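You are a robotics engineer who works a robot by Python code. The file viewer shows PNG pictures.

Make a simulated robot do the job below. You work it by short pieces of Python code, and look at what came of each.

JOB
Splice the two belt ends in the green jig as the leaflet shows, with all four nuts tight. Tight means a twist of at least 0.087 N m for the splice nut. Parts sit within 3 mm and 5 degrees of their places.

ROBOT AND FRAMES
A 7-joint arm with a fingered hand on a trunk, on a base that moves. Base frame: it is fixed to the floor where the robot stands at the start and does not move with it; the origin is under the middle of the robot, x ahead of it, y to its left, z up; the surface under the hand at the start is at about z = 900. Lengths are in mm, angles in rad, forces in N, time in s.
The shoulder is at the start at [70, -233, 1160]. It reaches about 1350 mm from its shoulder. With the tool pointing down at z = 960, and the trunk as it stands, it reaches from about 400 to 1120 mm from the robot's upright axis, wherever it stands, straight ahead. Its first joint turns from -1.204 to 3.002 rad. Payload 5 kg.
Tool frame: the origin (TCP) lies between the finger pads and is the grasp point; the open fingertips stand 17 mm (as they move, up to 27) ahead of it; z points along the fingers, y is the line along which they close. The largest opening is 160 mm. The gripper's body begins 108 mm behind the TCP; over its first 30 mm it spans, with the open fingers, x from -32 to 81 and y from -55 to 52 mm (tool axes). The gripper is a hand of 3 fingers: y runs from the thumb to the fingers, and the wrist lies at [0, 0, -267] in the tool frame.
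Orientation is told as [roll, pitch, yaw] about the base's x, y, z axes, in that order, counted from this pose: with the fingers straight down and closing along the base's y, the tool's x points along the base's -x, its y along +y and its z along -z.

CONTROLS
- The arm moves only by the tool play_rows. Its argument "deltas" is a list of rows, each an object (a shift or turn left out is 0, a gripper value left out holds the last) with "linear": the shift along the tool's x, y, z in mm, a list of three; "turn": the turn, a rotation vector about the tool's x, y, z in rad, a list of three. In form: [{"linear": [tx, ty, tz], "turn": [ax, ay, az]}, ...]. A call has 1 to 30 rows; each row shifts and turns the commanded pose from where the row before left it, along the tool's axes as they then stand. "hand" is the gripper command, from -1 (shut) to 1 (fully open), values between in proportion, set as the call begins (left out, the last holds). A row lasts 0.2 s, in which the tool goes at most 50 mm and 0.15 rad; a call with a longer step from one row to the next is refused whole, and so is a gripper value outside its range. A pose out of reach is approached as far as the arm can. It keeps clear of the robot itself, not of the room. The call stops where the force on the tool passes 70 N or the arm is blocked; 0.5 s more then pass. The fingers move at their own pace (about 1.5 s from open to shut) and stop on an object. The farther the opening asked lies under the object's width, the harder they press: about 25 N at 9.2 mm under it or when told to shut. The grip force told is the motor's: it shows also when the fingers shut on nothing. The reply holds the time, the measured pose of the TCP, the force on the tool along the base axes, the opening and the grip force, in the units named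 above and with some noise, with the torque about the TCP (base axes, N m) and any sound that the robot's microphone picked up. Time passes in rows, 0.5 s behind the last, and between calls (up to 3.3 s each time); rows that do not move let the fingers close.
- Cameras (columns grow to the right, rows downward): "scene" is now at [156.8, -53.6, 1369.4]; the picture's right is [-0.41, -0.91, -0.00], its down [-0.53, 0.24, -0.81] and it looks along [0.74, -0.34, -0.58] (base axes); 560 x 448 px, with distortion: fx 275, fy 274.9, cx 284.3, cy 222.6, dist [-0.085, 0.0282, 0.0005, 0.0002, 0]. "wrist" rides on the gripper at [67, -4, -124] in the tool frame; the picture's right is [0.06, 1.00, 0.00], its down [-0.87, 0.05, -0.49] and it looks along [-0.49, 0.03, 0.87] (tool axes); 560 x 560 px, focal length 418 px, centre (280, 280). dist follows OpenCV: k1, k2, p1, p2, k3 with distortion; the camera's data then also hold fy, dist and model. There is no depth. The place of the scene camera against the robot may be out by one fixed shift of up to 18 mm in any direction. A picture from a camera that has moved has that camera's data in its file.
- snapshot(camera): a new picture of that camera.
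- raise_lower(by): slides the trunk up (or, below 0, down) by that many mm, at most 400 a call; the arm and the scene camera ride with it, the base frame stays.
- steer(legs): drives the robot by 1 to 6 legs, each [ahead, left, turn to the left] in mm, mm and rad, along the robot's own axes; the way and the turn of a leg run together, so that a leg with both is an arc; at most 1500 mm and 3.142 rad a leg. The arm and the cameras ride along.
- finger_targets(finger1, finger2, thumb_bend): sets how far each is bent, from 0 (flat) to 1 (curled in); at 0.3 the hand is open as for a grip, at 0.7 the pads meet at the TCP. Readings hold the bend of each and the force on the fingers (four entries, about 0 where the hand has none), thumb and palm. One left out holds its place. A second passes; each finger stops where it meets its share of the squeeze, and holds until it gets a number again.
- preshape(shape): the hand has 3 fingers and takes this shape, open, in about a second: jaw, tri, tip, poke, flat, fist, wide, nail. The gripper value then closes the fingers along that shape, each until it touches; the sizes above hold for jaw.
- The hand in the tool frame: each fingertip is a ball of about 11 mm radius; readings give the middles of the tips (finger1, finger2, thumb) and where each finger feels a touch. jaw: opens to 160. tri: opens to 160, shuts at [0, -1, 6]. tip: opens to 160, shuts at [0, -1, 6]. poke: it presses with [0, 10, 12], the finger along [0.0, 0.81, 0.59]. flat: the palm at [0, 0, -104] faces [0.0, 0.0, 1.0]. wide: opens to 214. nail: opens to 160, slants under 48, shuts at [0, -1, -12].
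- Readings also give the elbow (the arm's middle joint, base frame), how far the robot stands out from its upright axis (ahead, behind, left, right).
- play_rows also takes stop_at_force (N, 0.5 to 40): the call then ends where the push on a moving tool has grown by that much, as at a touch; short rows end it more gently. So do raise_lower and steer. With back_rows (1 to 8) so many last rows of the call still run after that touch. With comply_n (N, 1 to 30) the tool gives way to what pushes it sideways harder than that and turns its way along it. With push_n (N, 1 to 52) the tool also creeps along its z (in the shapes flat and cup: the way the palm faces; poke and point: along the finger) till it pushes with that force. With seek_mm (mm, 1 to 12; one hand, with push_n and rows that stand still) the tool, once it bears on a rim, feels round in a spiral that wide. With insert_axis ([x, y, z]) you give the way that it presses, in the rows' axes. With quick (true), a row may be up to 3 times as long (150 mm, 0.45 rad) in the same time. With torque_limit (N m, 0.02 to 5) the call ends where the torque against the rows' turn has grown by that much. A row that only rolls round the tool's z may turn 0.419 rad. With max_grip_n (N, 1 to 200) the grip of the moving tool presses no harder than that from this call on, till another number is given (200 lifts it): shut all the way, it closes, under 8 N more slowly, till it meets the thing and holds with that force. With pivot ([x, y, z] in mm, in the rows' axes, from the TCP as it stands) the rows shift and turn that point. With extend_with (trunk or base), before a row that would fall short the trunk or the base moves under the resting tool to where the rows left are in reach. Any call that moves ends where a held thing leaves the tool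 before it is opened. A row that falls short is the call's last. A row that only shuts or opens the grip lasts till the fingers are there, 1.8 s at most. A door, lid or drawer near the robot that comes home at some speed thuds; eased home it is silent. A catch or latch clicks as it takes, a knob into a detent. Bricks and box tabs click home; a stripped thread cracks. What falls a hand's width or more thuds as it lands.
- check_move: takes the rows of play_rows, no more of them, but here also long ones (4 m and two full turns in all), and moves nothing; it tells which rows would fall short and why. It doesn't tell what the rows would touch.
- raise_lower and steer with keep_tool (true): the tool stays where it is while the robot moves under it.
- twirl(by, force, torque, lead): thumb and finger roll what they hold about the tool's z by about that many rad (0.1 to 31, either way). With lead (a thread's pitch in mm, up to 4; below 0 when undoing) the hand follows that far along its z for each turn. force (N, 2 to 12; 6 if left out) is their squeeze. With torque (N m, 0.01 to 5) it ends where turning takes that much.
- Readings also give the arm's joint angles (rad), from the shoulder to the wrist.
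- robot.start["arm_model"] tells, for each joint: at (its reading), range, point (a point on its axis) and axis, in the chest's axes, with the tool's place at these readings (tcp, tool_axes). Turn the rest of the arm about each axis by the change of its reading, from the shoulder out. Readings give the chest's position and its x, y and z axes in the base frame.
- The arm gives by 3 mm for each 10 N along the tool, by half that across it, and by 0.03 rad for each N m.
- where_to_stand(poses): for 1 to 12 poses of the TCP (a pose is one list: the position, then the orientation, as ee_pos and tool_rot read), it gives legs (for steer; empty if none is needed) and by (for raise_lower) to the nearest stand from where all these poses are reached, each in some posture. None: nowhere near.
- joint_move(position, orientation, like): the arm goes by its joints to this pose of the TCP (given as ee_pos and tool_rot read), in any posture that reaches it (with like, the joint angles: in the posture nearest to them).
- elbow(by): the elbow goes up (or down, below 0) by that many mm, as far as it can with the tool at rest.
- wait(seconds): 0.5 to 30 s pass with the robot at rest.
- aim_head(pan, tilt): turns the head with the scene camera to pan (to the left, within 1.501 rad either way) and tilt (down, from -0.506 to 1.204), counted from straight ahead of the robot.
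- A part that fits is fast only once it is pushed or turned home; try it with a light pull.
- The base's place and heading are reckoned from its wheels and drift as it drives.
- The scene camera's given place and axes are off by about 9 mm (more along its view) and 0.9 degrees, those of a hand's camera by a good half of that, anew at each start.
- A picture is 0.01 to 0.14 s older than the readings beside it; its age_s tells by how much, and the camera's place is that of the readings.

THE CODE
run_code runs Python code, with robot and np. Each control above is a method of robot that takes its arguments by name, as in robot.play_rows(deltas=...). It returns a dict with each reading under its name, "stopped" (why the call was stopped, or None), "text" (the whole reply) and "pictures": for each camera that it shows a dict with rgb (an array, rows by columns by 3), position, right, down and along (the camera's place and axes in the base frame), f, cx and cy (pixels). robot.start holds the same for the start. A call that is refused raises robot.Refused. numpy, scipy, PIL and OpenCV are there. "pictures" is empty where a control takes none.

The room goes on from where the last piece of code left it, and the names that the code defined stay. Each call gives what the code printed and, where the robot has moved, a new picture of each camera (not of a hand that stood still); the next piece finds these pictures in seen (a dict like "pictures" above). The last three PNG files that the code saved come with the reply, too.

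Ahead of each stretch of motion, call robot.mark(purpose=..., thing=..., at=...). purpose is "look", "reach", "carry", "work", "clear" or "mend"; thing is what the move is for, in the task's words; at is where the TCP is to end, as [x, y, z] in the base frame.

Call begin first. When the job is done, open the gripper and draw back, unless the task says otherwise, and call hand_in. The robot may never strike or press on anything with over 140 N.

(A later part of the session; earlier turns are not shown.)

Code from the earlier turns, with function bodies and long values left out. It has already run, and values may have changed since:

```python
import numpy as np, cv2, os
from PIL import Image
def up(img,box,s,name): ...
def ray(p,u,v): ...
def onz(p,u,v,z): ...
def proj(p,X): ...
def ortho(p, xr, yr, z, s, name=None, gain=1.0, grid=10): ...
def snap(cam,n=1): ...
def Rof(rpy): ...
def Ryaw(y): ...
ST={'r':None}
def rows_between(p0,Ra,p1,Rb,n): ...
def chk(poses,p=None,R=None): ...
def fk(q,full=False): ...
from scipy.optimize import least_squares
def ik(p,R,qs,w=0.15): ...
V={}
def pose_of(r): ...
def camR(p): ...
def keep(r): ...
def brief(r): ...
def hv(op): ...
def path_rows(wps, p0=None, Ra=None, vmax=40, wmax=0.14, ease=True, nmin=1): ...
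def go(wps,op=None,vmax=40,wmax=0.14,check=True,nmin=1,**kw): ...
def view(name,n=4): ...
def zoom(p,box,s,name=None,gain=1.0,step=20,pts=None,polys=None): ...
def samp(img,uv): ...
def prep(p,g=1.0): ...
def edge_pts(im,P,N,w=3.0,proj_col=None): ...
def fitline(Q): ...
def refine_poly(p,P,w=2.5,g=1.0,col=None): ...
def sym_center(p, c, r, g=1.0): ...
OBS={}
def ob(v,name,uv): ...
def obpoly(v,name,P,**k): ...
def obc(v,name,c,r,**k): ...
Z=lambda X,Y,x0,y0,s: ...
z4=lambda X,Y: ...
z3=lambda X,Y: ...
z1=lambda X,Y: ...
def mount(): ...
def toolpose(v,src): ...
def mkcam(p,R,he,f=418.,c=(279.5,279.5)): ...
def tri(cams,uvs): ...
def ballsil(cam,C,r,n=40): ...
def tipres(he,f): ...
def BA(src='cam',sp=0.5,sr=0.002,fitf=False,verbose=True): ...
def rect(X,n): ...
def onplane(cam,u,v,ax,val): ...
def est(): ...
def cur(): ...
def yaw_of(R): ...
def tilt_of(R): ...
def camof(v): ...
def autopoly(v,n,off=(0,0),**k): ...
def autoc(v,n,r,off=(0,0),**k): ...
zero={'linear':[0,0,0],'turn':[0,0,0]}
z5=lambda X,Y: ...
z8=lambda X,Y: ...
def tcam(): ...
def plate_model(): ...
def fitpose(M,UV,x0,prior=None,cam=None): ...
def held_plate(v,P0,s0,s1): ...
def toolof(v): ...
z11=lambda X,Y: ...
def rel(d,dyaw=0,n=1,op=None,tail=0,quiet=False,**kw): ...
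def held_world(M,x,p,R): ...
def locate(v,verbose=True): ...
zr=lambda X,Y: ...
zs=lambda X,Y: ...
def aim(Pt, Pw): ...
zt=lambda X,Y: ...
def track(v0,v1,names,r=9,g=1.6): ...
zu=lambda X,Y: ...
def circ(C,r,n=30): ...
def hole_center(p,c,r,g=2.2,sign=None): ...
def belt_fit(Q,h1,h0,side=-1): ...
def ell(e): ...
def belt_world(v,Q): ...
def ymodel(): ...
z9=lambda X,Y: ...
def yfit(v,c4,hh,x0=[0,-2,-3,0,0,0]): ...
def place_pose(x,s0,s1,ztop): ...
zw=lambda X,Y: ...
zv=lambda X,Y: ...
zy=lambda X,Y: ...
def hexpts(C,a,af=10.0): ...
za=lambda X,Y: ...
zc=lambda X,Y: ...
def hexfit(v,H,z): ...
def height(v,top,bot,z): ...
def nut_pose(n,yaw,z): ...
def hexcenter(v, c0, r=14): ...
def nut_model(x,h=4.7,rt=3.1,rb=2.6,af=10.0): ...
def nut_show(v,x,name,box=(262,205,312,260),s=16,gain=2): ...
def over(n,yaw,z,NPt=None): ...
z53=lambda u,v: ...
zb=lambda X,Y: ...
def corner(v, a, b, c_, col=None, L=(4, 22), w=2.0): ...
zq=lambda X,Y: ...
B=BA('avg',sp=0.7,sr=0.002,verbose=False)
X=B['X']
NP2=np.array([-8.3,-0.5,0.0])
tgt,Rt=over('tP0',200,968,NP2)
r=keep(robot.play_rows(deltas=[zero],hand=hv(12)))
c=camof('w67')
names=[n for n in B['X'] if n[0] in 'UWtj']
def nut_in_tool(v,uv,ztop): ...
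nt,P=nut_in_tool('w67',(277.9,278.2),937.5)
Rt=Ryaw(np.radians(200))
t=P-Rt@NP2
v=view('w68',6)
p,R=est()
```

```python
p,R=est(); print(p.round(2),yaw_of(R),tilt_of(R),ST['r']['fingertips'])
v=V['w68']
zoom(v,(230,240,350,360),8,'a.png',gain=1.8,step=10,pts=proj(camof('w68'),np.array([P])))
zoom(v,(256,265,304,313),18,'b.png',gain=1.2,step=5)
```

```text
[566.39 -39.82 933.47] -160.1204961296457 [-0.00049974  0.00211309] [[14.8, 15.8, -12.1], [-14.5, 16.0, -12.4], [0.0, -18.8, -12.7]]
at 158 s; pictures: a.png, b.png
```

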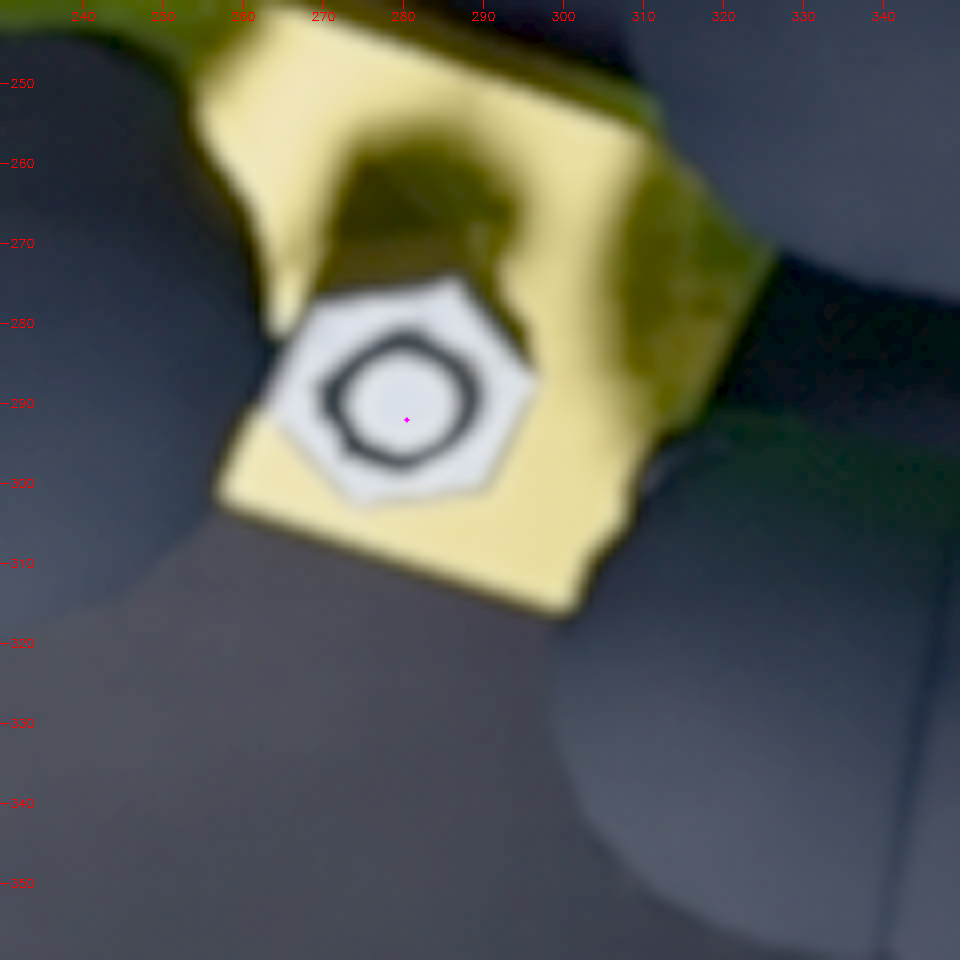

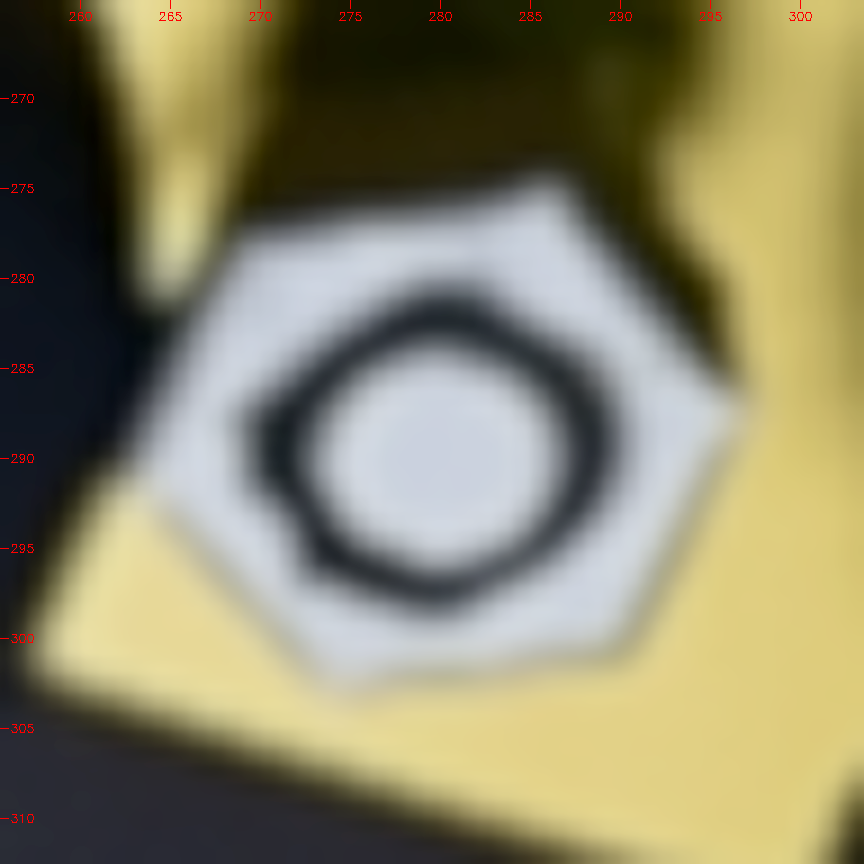

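```python
def ring_center(v,c0,r=8.0):
    # centre of the stud's bright top inside the nut's dark ring
    im=prep(V[v],1.2); a=np.linspace(0,2*np.pi,48,endpoint=False); N=np.stack([np.cos(a),np.sin(a)],1); c=np.array(c0,float)
    for _ in range(4):
        Qe,g=edge_pts(im,c+N*[6.8,6.0],N,2.0,[-1,-1,-1]); c=c+2*(Qe.mean(0)-c)*0.8
    return c,np.abs(Qe-c).max(0)
for v_,c0 in (('w66',(283.3,229)),('w67',(277.9,278.2)),('w68',(279.9,290))):
    c,rr=ring_center(v_,c0); print(v_,c.round(2),rr.round(2),nut_in_tool(v_,c,937.5))
zoom(V['w68'],(100,170,160,230),8,'a.png',gain=1.5,step=10)
zoom(V['w68'],(200,365,290,445),8,'b.png',gain=1.5,step=10)
```

```text
w66 [283.25 229.3 ] [6.7  6.21] (array([ 8.14066101, -0.1906055 ,  9.9058221 ]), array([559.19732009, -42.10289812, 937.5       ]))
w67 [278.05 278.67] [6.41 5.91] (array([-8.93550977, -0.90416488,  5.88255746]), array([558.24195154, -42.65283923, 937.5       ]))
w68 [279.8  289.96] [6.9 6.1] (array([-7.67103977, -0.40401956, -4.04307733]), array([559.03505775, -42.04855661, 937.5       ]))
at 158 s; pictures: a.png, b.png
```

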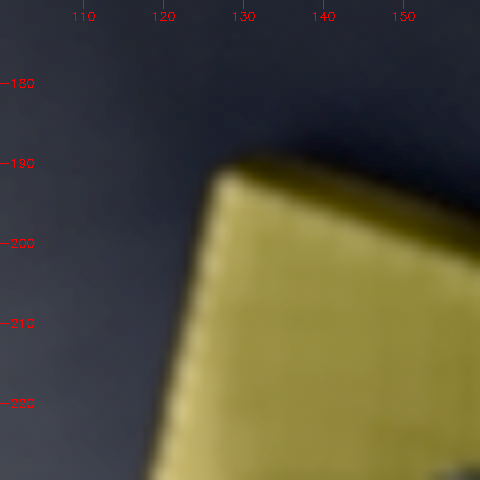

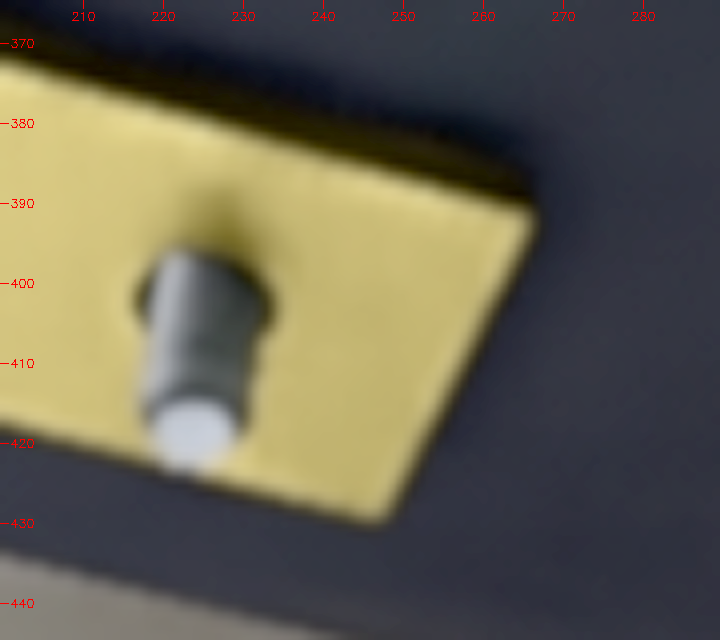

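```python
def fb(r):
    print(r['time'],r['stopped'],'pos',r['ee_pos'],'rot',r['tool_rot'],'F',r['force'],'T',r['ft_torque'],'op',r['opening'],'g',r['gripper_force'])
    print('   tips',r.get('fingertips'),'touch',r.get('touch'),'ff',r.get('finger forces'),'allow',r.get("joints allow a turn about the tool's z of"),{k:v for k,v in r.items() if 'sound' in k or 'heard' in k})
robot.mark(purpose='work',thing='first nut',at=[566.4,-40,933.3])
r=keep(robot.play_rows(deltas=[zero,zero,zero],hand=-1,max_grip_n=9)); fb(r)
v=view('w69',6)
zoom(v,(230,240,350,360),8,'a.png',gain=1.8,step=10)
```

```text
159.1 None pos [566.5, -40.9, 933.3] rot [0.0, 0.002, -2.793] F [-0.4, 1.0, 0.3] T [0.01, -0.01, -0.02] op 0.1 g 9.3
   tips [[15.1, 6.5, -13.3], [-15.2, 12.2, -11.4], [0.3, -12.6, -12.8]] touch [None, [-8.8, 5.1, -2.1], [-7.0, -5.1, -2.7]] ff [0.0, 5.9, 0.0, 0.0, 6.5, 0.1] allow [5.411, -0.524] {}
at 159 s; pictures: scene, wrist, a.png
```

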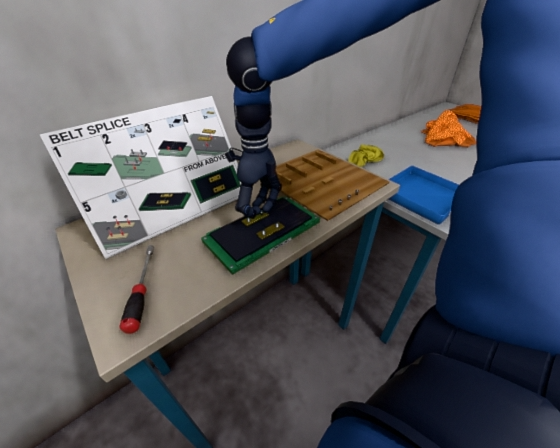

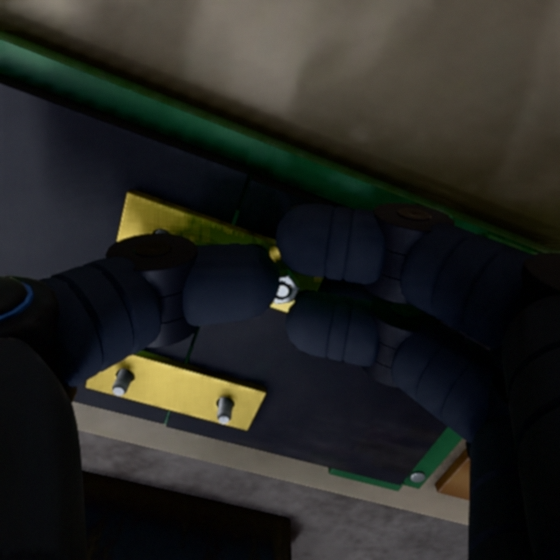

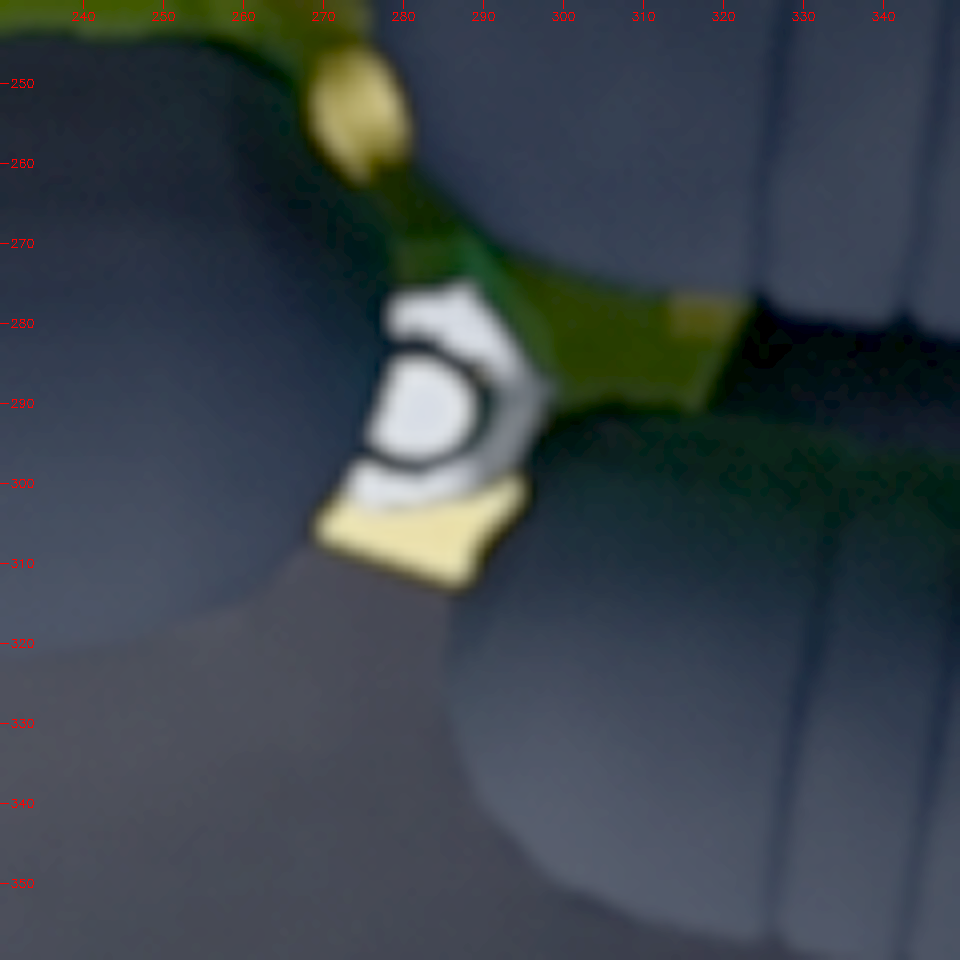

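```python
PV=[-7.9,0.0,0.0]
n=14; da=np.radians(120)/n
rows=[{'linear':[0,0,(0.33+0.4)/n],'turn':[0,0,da]} for _ in range(n)]+[zero,zero]
r=keep(robot.play_rows(deltas=rows,pivot=PV,torque_limit=0.12)); fb(r); print(r['text'][:300])
v=view('w70',6); p,R=est(); print(p.round(2),yaw_of(R),(p+R@np.array(PV)).round(2))
zoom(v,(230,240,350,360),8,'a.png',gain=1.8,step=10)
```

```text
162.4 None pos [558.2, -51.7, 932.2] rot [0.004, -0.003, 1.394] F [1.8, -0.1, 2.4] T [0.02, 0.0, 0.03] op 0.5 g 9.2
   tips [[15.3, 5.4, -14.4], [-15.2, 12.2, -11.4], [0.3, -12.6, -12.8]] touch [None, [-8.3, 4.8, -2.1], [-6.7, -4.6, -2.2]] ff [0.1, 6.3, 0.0, 0.0, 7.9, 0.0] allow [3.316, -2.618] {}
time: 162.4
ee_pos: [558.2, -51.7, 932.2]
tool_rot: [0.004, -0.003, 1.394]
force: [1.8, -0.1, 2.4]
mean force: [1.27, -0.07, 2.98]
ft_torque: [0.02, 0.0, 0.03]
opening: 0.5
gripper_force: 9.2
shape: nail
bend: [0.76, 0.73, 0.85]
finger forces: [0.1, 6.3, 0.0, 0.0, 7.9, 0.0]
fingertips: [[15.3, 5.4, 
[557.89 -50.63 932.27] 79.83196894918993 [559.29 -42.86 932.3 ]
at 162 s; pictures: scene, wrist, a.png
```

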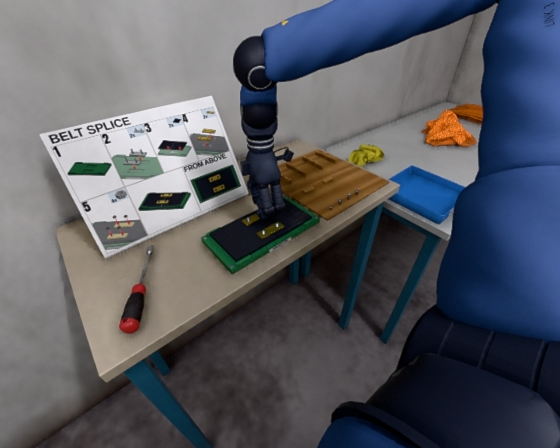

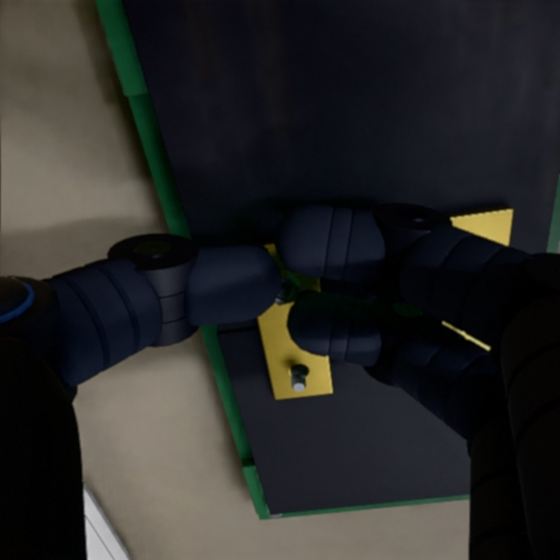

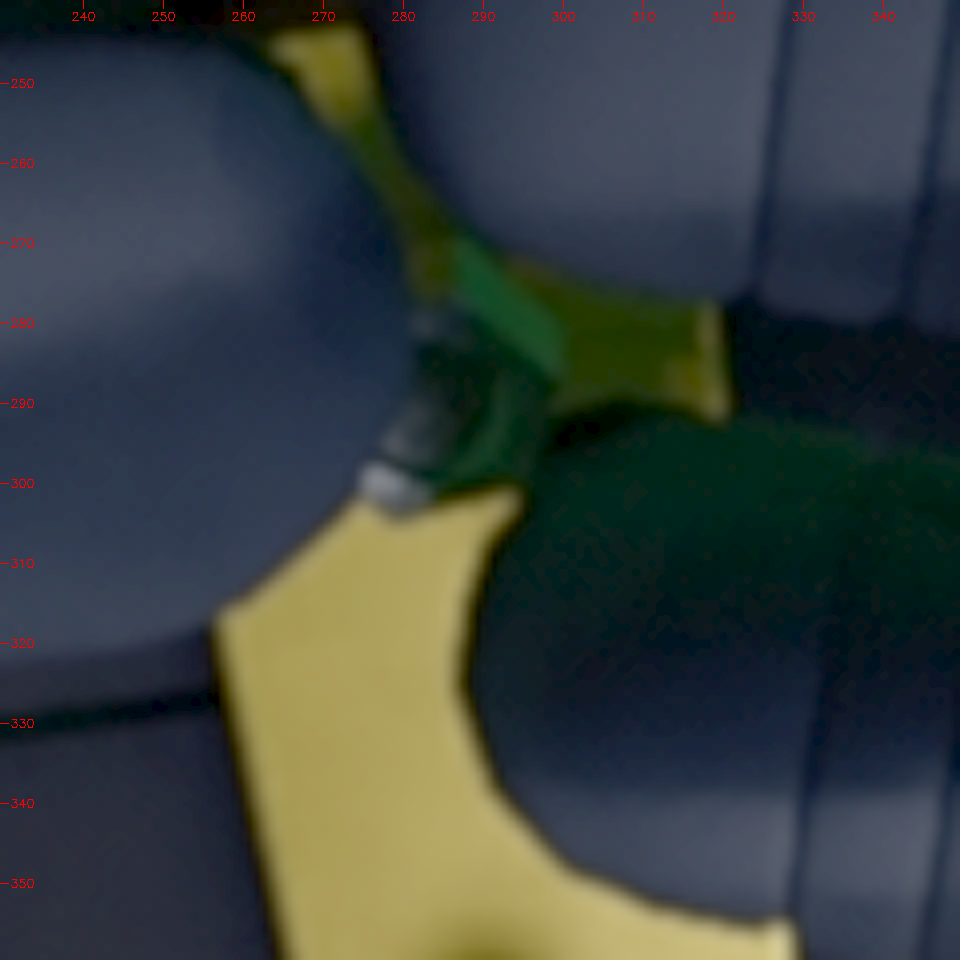

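```python
def turn_rows(ang_deg,dz,w=0.38,pre=0,post=0):
    a=np.radians(ang_deg); n=max(1,int(np.ceil(abs(a)/w+(0.8 if abs(a)>2*w else 0))))
    wt=np.ones(n)
    if n>=3: wt[0]=0.6; wt[-1]=0.6
    wt/=wt.sum()
    return [zero]*pre+[{'linear':[0,0,dz*q],'turn':[0,0,a*q]} for q in wt]+[zero]*post
rows=turn_rows(180,0.5,w=0.3,post=2)
try:
    r=keep(robot.play_rows(deltas=rows,pivot=PV,torque_limit=0.12))
except robot.Refused as e:
    print('refused',e); r=None
if r:
    fb(r); print(r.get('mean force'))
    v=view('w71',6); p,R=est(); print(p.round(2),yaw_of(R),(p+R@np.array(PV)).round(2))
    zoom(v,(230,240,350,360),8,'a.png',gain=1.8,step=10)
```

```text
refused row 2 steps farther than a row can; nothing moved
at 162 s; pictures: scene, wrist
```

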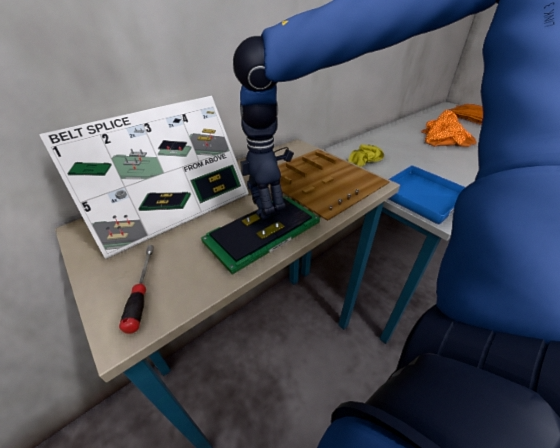

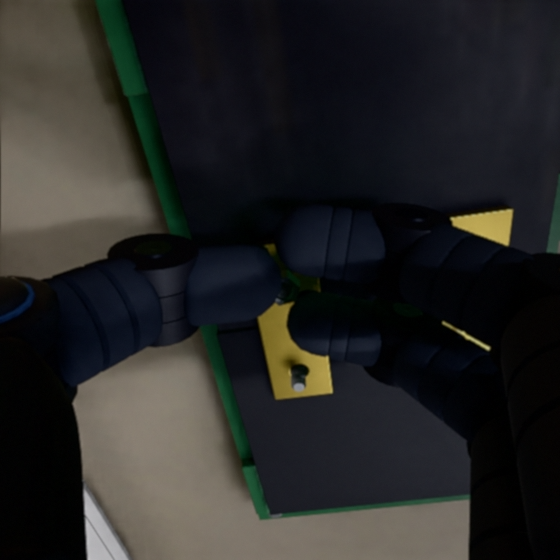

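```python
rows=turn_rows(180,0.5,w=0.3,post=2)
try:
    r=keep(robot.play_rows(deltas=rows,pivot=PV,torque_limit=0.12,quick=True))
except robot.Refused as e:
    print('refused',e); r=None
if r:
    fb(r); print(r.get('mean force'))
    v=view('w71',6); p,R=est(); print(p.round(2),yaw_of(R),(p+R@np.array(PV)).round(2))
    zoom(v,(230,240,350,360),8,'a.png',gain=1.8,step=10)
```

```text
165.4 None pos [561.6, -36.2, 931.0] rot [0.0, 0.0, -1.744] F [-0.9, 2.5, 1.8] T [-0.04, 0.02, -0.01] op 0.0 g 8.7
   tips [[15.3, 5.4, -14.4], [-15.2, 12.2, -11.4], [0.3, -12.6, -12.8]] touch [None, [-9.1, 5.0, -1.7], [-6.7, -4.7, -0.7]] ff [0.0, 6.5, 0.0, 0.0, 7.8, 0.0] allow [0.175, -5.76] {}
[-1.55, 0.38, 2.03]
[560.7  -35.01 931.41] -99.99358248766075 [559.33 -42.79 931.41]
at 165 s; pictures: scene, wrist, a.png
```

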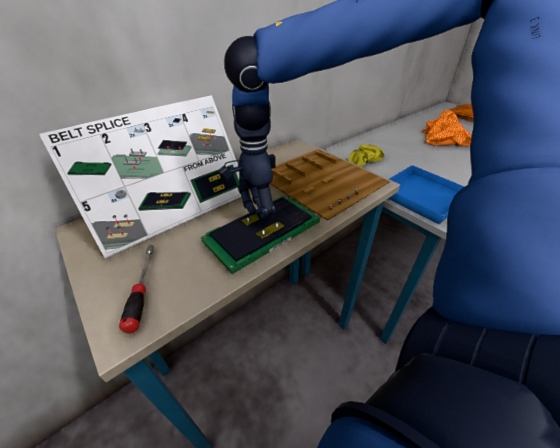

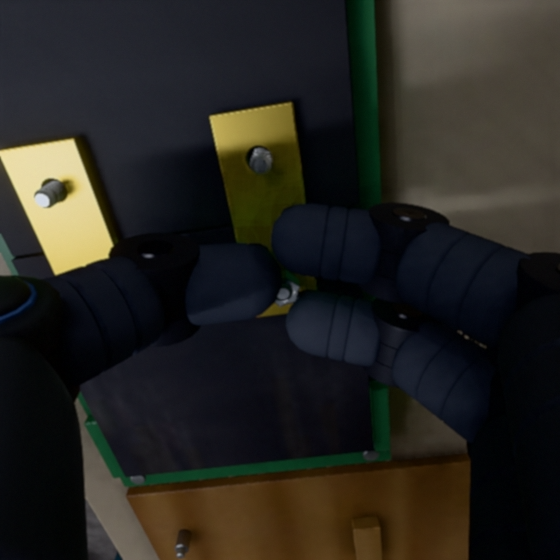

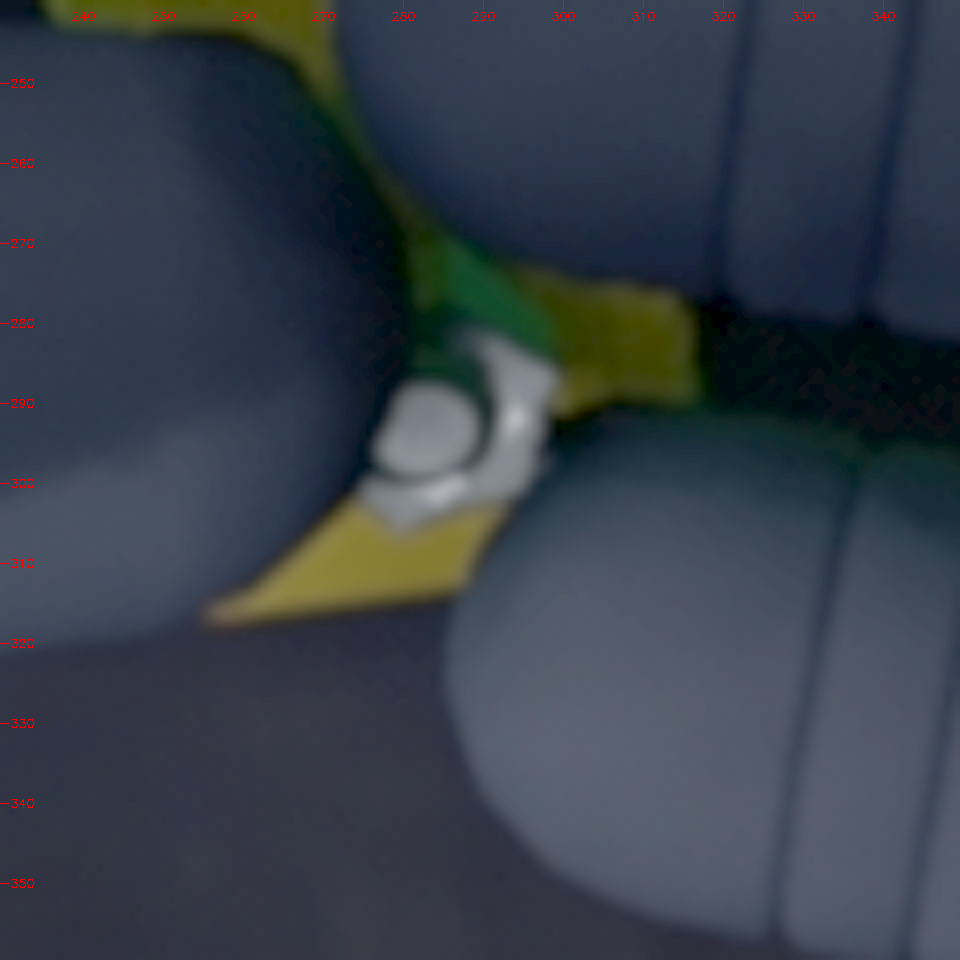

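```python
rows=turn_rows(-300,0.0,w=0.42,pre=2)
r=keep(robot.play_rows(deltas=rows,pivot=PV,hand=hv(10),quick=True)); fb(r)
v=view('w72',6); p,R=est(); print(p.round(2),yaw_of(R),(p+R@np.array(PV)).round(2))
c,rr=ring_center('w72',(280.5,292)); print(c,rr,nut_in_tool('w72',c,937.5))
a=zoom(V['w68'],(256,262,306,316),15,None,gain=1.3,step=5); b=zoom(v,(256,262,306,316),15,None,gain=1.3,step=5,pts=[c])
Image.fromarray(np.hstack([a,b])).save('a.png')
```

```text
169.9 None pos [565.5, -41.7, 931.7] rot [0.006, 0.0, -2.786] F [0.4, -0.1, -0.3] T [-0.01, 0.03, 0.0] op 10.1 g 0.1
   tips [[15.3, 15.1, -12.3], [-15.0, 15.2, -11.7], [0.3, -18.1, -12.2]] touch None ff [0.0, 0.0, 0.1, 0.0, 0.0, 0.0] allow [5.411, -0.524] {}
[565.78 -40.77 932.12] -159.6216569280008 [558.37 -43.52 932.12]
[278.53827088 290.83604884] [6.72120397 5.80447068] (array([-7.23974091, -0.85068797, -5.38496607]), array([558.6821793 , -42.46791172, 937.5       ]))
at 170 s; pictures: scene, wrist, a.png
```

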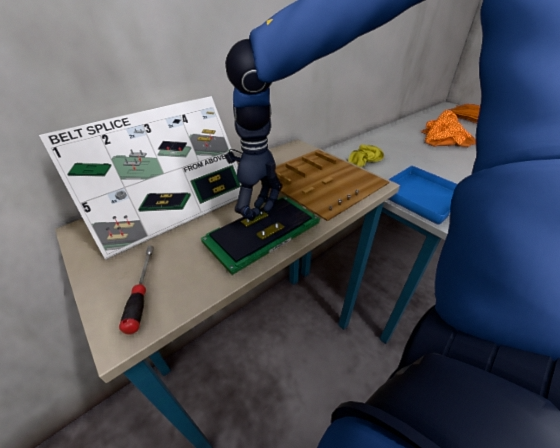

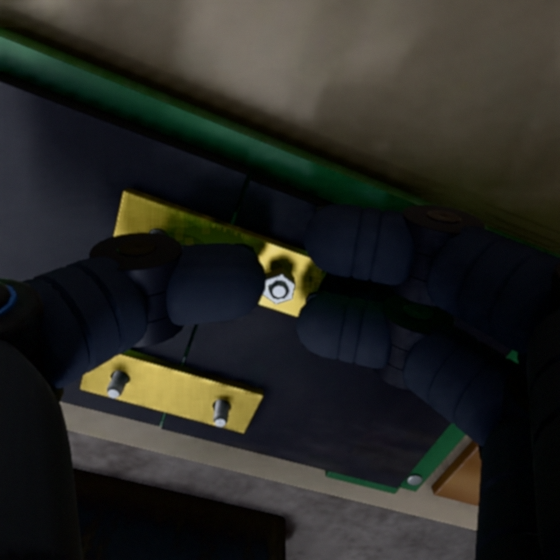

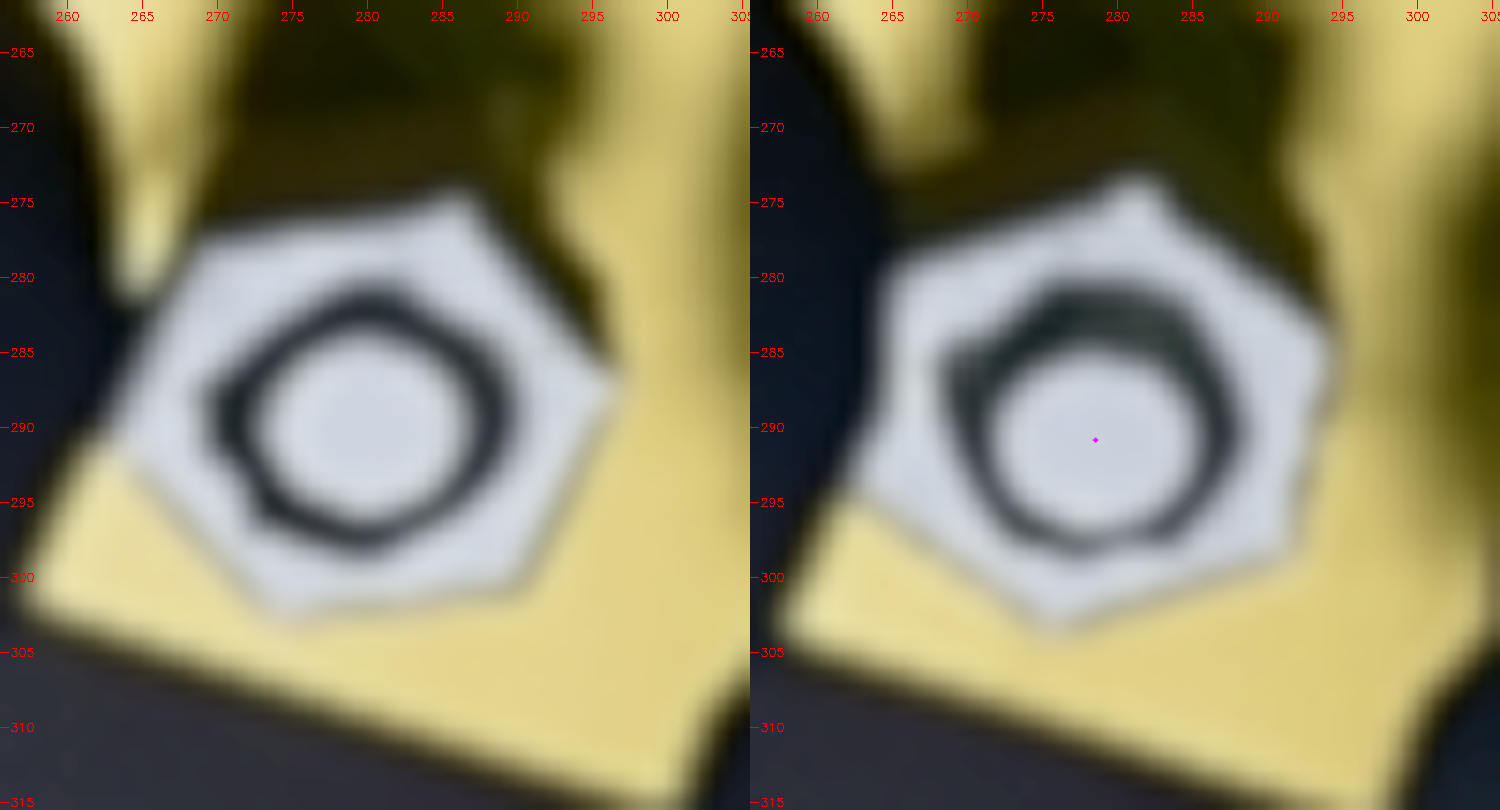

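```python
def hexfit(v,c0,ztop=None,show=None):
    # depth of the nut's top under the stud's top, and the nut's turn in the tool frame
    c,_=ring_center(v,c0); p,R=toolpose(V[v],'avg'); st,_=nut_in_tool(v,c,937.5); im=prep(V[v],1.2); cam=tcam()
    def score(d,a,ret=False):
        H=hexpts([st[0],st[1],st[2]+d],a); U=proj(cam,H); sc=[]
        for i in range(6):
            A,Bq=U[i],U[(i+1)%6]; t=np.linspace(0.15,0.85,7)[:,None]; Q=A+t*(Bq-A); nn=np.array([(Bq-A)[1],-(Bq-A)[0]]); nn/=np.linalg.norm(nn)
            if nn@(A-U.mean(0))<0: nn=-nn
            g=(samp(im,Q-0.7*nn)-samp(im,Q+0.7*nn)); sc.append(np.sqrt(np.linalg.norm(g,axis=1)).mean())
        return U if ret else np.sum(sc)
    best=max((score(d,a),d,a) for d in np.arange(-0.5,6.01,0.25) for a in range(0,60,3))
    best=max((score(d,a),d,a) for d in best[1]+np.arange(-0.25,0.26,0.05) for a in best[2]+np.arange(-3,3.1,0.5))
    _,d,a=best; U=score(d,a,True)
    if show:
        x0,y0=int(c[0])-25,int(c[1])-30
        Image.fromarray(np.hstack([zoom(V[v],(x0,y0,x0+50,y0+54),13,None,gain=1.5,step=5),zoom(V[v],(x0,y0,x0+50,y0+54),13,None,gain=1.5,step=5,pts=[c],polys=[U])])).save(show)
    print(v,'stud in tool',st.round(2),'depth',round(d,2),'delta',round((a-30+10)%60-10,1),'yaw',round(yaw_of(R),1),'z',round(p[2],2))
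    return st,d,a
hexfit('w68',(279.8,290)); hexfit('w72',(278.5,290.8))
def stroke(ang,dz,lim=0.12,w=0.36,grip=9,pre=3):
    r=keep(robot.play_rows(deltas=turn_rows(ang,dz,w=w,pre=pre),pivot=PV,hand=-1,max_grip_n=grip,torque_limit=lim,quick=True)); fb(r); return r
def back(ang,dz=0,op=10,shift=(0,0)):
    rows=turn_rows(-ang,dz,w=0.42,pre=2)
    rows[-1]={'linear':[shift[0],shift[1],rows[-1]['linear'][2]],'turn':rows[-1]['turn']}
    r=keep(robot.play_rows(deltas=rows,pivot=PV,hand=hv(op),quick=True)); fb(r); return r
r=stroke(300,0.8)
if r['stopped'] is None:
    back(300); view('w73',5); hexfit('w73',(278.5,291.5),show='a.png')
```

```text
w68 stud in tool [-7.67 -0.4  -4.04] depth 0.05 delta 17.5 yaw -160.1 z 933.47
w72 stud in tool [-7.24 -0.85 -5.38] depth 0.8 delta 5.0 yaw -159.6 z 932.12
174.8 None pos [559.5, -36.7, 930.7] rot [0.001, 0.001, -1.747] F [-0.1, -0.7, 1.9] T [0.02, 0.01, 0.03] op 0.1 g 9.6
   tips [[15.7, 5.6, -14.4], [-15.0, 11.7, -10.8], [-0.1, -13.2, -12.6]] touch [None, [-9.0, 5.2, -1.0], [-7.9, -5.3, -2.5]] ff [0.1, 6.7, 0.0, 0.1, 7.7, 0.1] allow [0.175, -5.76] {}
179.4 None pos [565.5, -40.4, 930.5] rot [-0.002, 0.001, -2.786] F [-0.2, -1.2, 1.5] T [0.11, 0.02, 0.01] op 9.4 g 0.1
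   tips [[15.0, 14.7, -11.3], [-15.7, 15.7, -11.1], [-0.3, -16.9, -13.4]] touch [None, None, [3.9, -39.6, -6.1]] ff [0.0, 0.0, 0.0, 0.2, 2.6, 0.0] allow [5.411, -0.524] {}
w73 stud in tool [-7.16 -0.4  -6.47] depth 1.3 delta 1.0 yaw -159.6 z 931.04
at 179 s; pictures: scene, wrist, a.png
```

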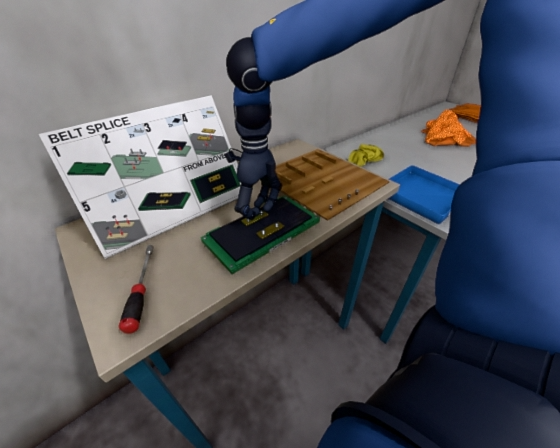

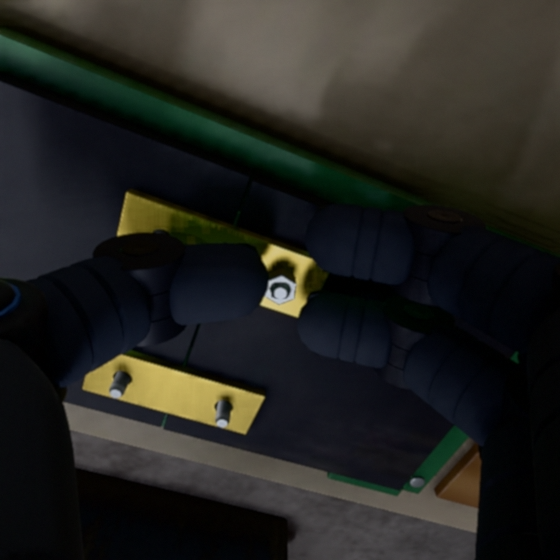

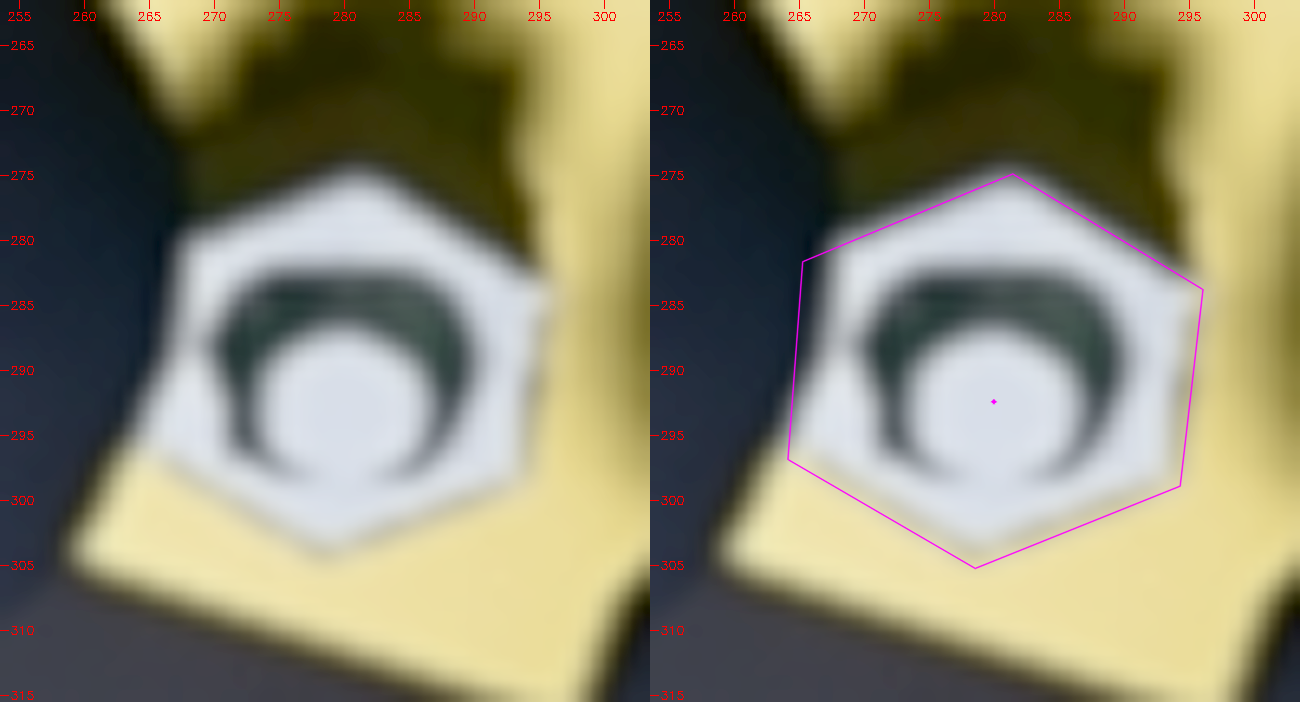

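```python
def stroke(ang,dz,lim=0.12,w=0.36,grip=9,pre=3,first=None):
    rows=turn_rows(ang,dz,w=w,pre=pre)
    if first is not None: rows[0]={'linear':list(first)}
    r=keep(robot.play_rows(deltas=rows,pivot=PV,hand=-1,max_grip_n=grip,torque_limit=lim,quick=True)); fb(r); return r
def back(ang,dz=0,op=9,lift=0.0,shift=(0,0)):
    # open, swing back; 'lift' is a hop that keeps the fingers over the neighbouring stud
    rows=[dict(q) for q in turn_rows(-ang,0,w=0.42,pre=2)]; n=len(rows); z=np.zeros(n)
    z[2]-=lift*0.6; z[3]-=lift*0.4
    if dz+lift>0: z[-2]+=(dz+lift)*0.5; z[-1]+=(dz+lift)*0.5
    else: z[2]+=dz+lift
    for i in range(2,n): rows[i]['linear']=[0,0,float(z[i])]
    rows[-1]['linear'][:2]=[float(shift[0]),float(shift[1])]
    r=keep(robot.play_rows(deltas=rows,pivot=PV,hand=hv(op),quick=True)); fb(r); return r
rows=[{'linear':[0,0,-1.1]}]
r=keep(robot.play_rows(deltas=rows)); fb(r)
r=stroke(300,0.8)
if r['stopped'] is None:
    back(240,dz=1.5,lift=0.5); v=view('w74',5)
    zoom(v,(230,240,350,360),8,'a.png',gain=1.8,step=10)
```

```text
179.8 None pos [565.5, -40.1, 931.0] rot [-0.002, 0.0, -2.79] F [-0.3, 0.4, 0.1] T [0.02, 0.0, 0.01] op 9.7 g 0.1
   tips [[15.0, 14.7, -11.3], [-15.7, 15.7, -11.1], [-0.3, -16.9, -13.4]] touch None ff [0.1, 0.0, 0.0, 0.0, 0.0, 0.0] allow [5.411, -0.524] {}
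184.2 None pos [559.3, -34.5, 930.0] rot [-0.005, -0.006, -1.748] F [-0.4, 0.2, 4.4] T [-0.04, 0.01, -0.01] op 0.1 g 9.5
   tips [[14.8, 6.3, -14.1], [-15.3, 12.8, -9.7], [0.1, -12.4, -13.0]] touch [None, [-9.5, 4.9, -1.6], [-7.3, -4.6, -2.0]] ff [0.0, 7.5, 0.0, 0.0, 8.6, 0.1] allow [0.175, -5.76] {}
189.2 None pos [565.4, -48.4, 929.7] rot [0.002, 0.001, 2.451] F [-0.5, -0.5, 0.2] T [-0.04, 0.02, -0.02] op 8.5 g 0.0
   tips [[15.6, 14.8, -12.1], [-14.4, 15.0, -11.4], [0.2, -16.0, -13.6]] touch None ff [0.1, 0.0, 0.1, 0.0, 0.0, 0.0] allow [4.363, -1.571] {}
at 189 s; pictures: scene, wrist, a.png
```

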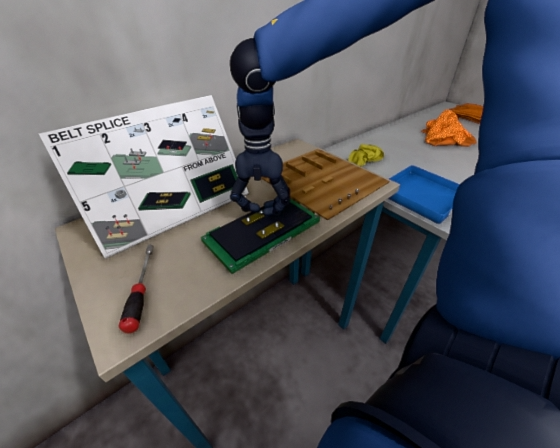

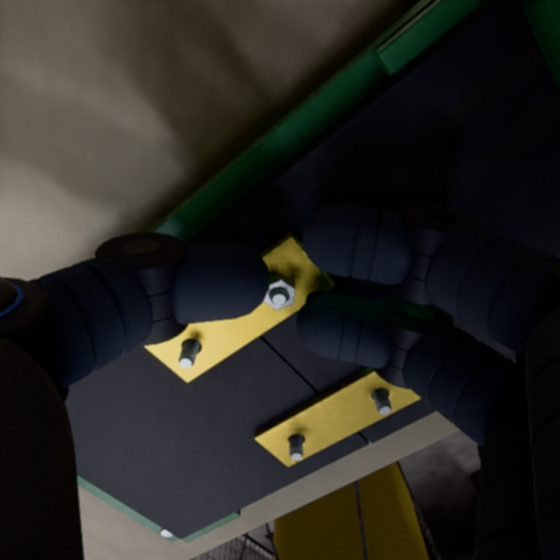

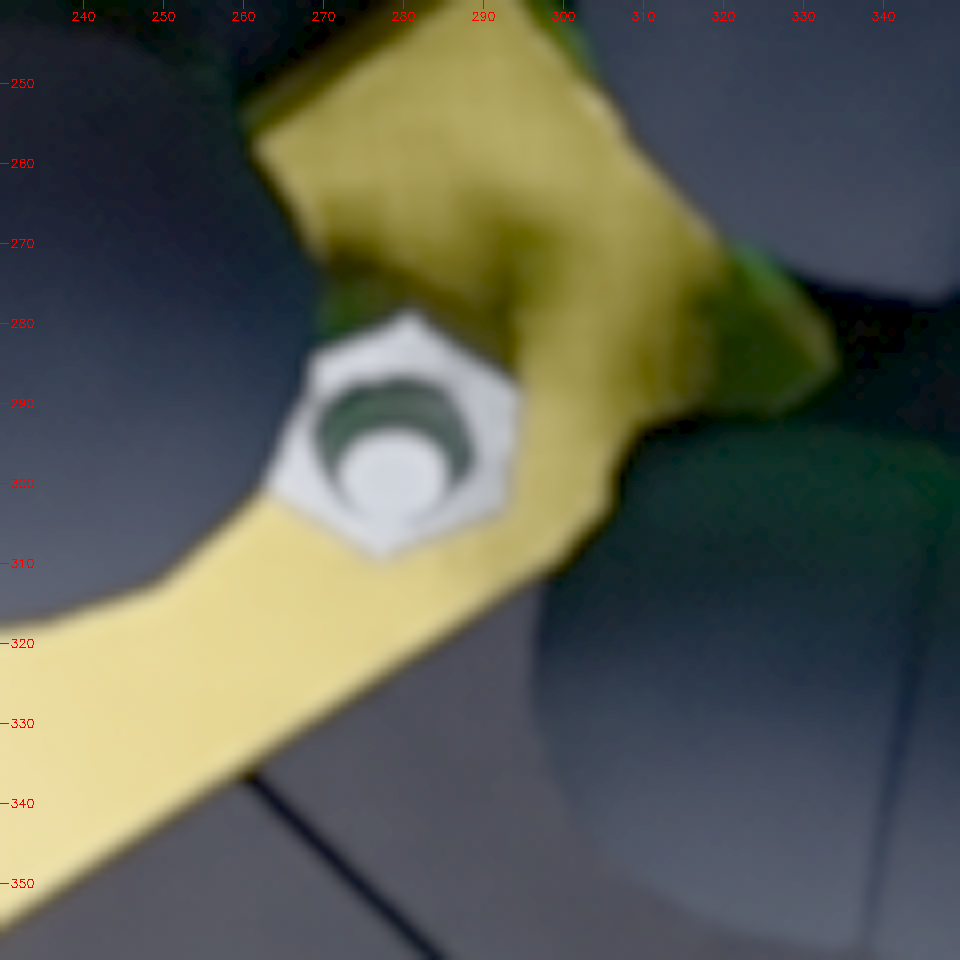

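```python
def stud_top(v,c0,rad=2.25):
    # fit the stud's top disc by its upper two thirds
    im=prep(V[v],1.2); a=np.radians(np.linspace(150,390,40)); N=np.stack([np.cos(a),np.sin(a)],1); c=np.array(c0,float); E=np.array([6.75,5.85])
    for _ in range(4):
        Qe,g=edge_pts(im,c+N*E,N,2.0,[-1,-1,-1])
        c=least_squares(lambda q:np.linalg.norm((Qe-q)/E,axis=1)-1,c,loss='soft_l1',f_scale=0.05).x
    return c
def hexfit(v,c0,show=None,af=9.75,drange=(-0.5,6)):
    c=stud_top(v,c0); p,R=toolpose(V[v],'avg'); st,_=nut_in_tool(v,c,937.5); im=prep(V[v],1.2); cam=tcam()
    def score(d,a,dy=0,ret=False):
        U=proj(cam,hexpts([st[0],st[1]+dy,st[2]+d],a,af)); sc=[]
        if ret: return U
        for i in range(6):
            A,Bq=U[i],U[(i+1)%6]; t=np.linspace(0.15,0.85,7)[:,None]; Q=A+t*(Bq-A); nn=np.array([(Bq-A)[1],-(Bq-A)[0]]); nn/=np.linalg.norm(nn)
            if nn@(A-U.mean(0))<0: nn=-nn
            g=(samp(im,Q-0.5*nn)-samp(im,Q+0.5*nn))[:,2]; G=np.abs(samp(im,Q-2*nn)-samp(im,Q+2*nn))[:,2]+15
            sc.append((np.abs(g)/G).mean())
        return np.sum(sc)
    best=max((score(d,a),d,a) for d in np.arange(drange[0],drange[1],0.25) for a in range(0,60,3))
    best=max((score(d,a),d,a) for d in best[1]+np.arange(-0.25,0.26,0.05) for a in best[2]+np.arange(-3,3.1,0.5))
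    _,d,a=best; U=score(d,a,0,True)
    if show:
        x0,y0=int(c[0])-25,int(c[1])-32
        Image.fromarray(np.hstack([zoom(V[v],(x0,y0,x0+50,y0+54),13,None,gain=1.5,step=5),zoom(V[v],(x0,y0,x0+50,y0+54),13,None,gain=1.5,step=5,pts=[c],polys=[U])])).save(show)
    print(v,'px',c.round(1),'stud in tool',st.round(2),'depth',round(d,2),'delta',round((a-30+10)%60-10,1),'yaw',round(yaw_of(R),1),'z',round(p[2],2))
    return st,d,a
import time; t0=time.time()
hexfit('w68',(279.8,290)); hexfit('w72',(278.5,290.8)); hexfit('w73',(279.8,292.6),show='b.png'); hexfit('w74',(278.8,298.6),show='a.png'); print(time.time()-t0)
```

```text
w68 px [279.8 289.9] stud in tool [-7.67 -0.39 -4.04] depth 1.1 delta 22.5 yaw -160.1 z 933.47
w72 px [278.6 290.9] stud in tool [-7.27 -0.84 -5.38] depth 1.95 delta 5.0 yaw -159.6 z 932.12
w73 px [279.9 292.8] stud in tool [-7.32 -0.39 -6.47] depth 2.5 delta 3.0 yaw -159.6 z 931.04
w74 px [278.7 299.3] stud in tool [-8.63 -0.71 -8.4 ] depth 3.05 delta 2.0 yaw 140.4 z 929.1
1697.3096106052399
at 189 s; pictures: b.png, a.png
```

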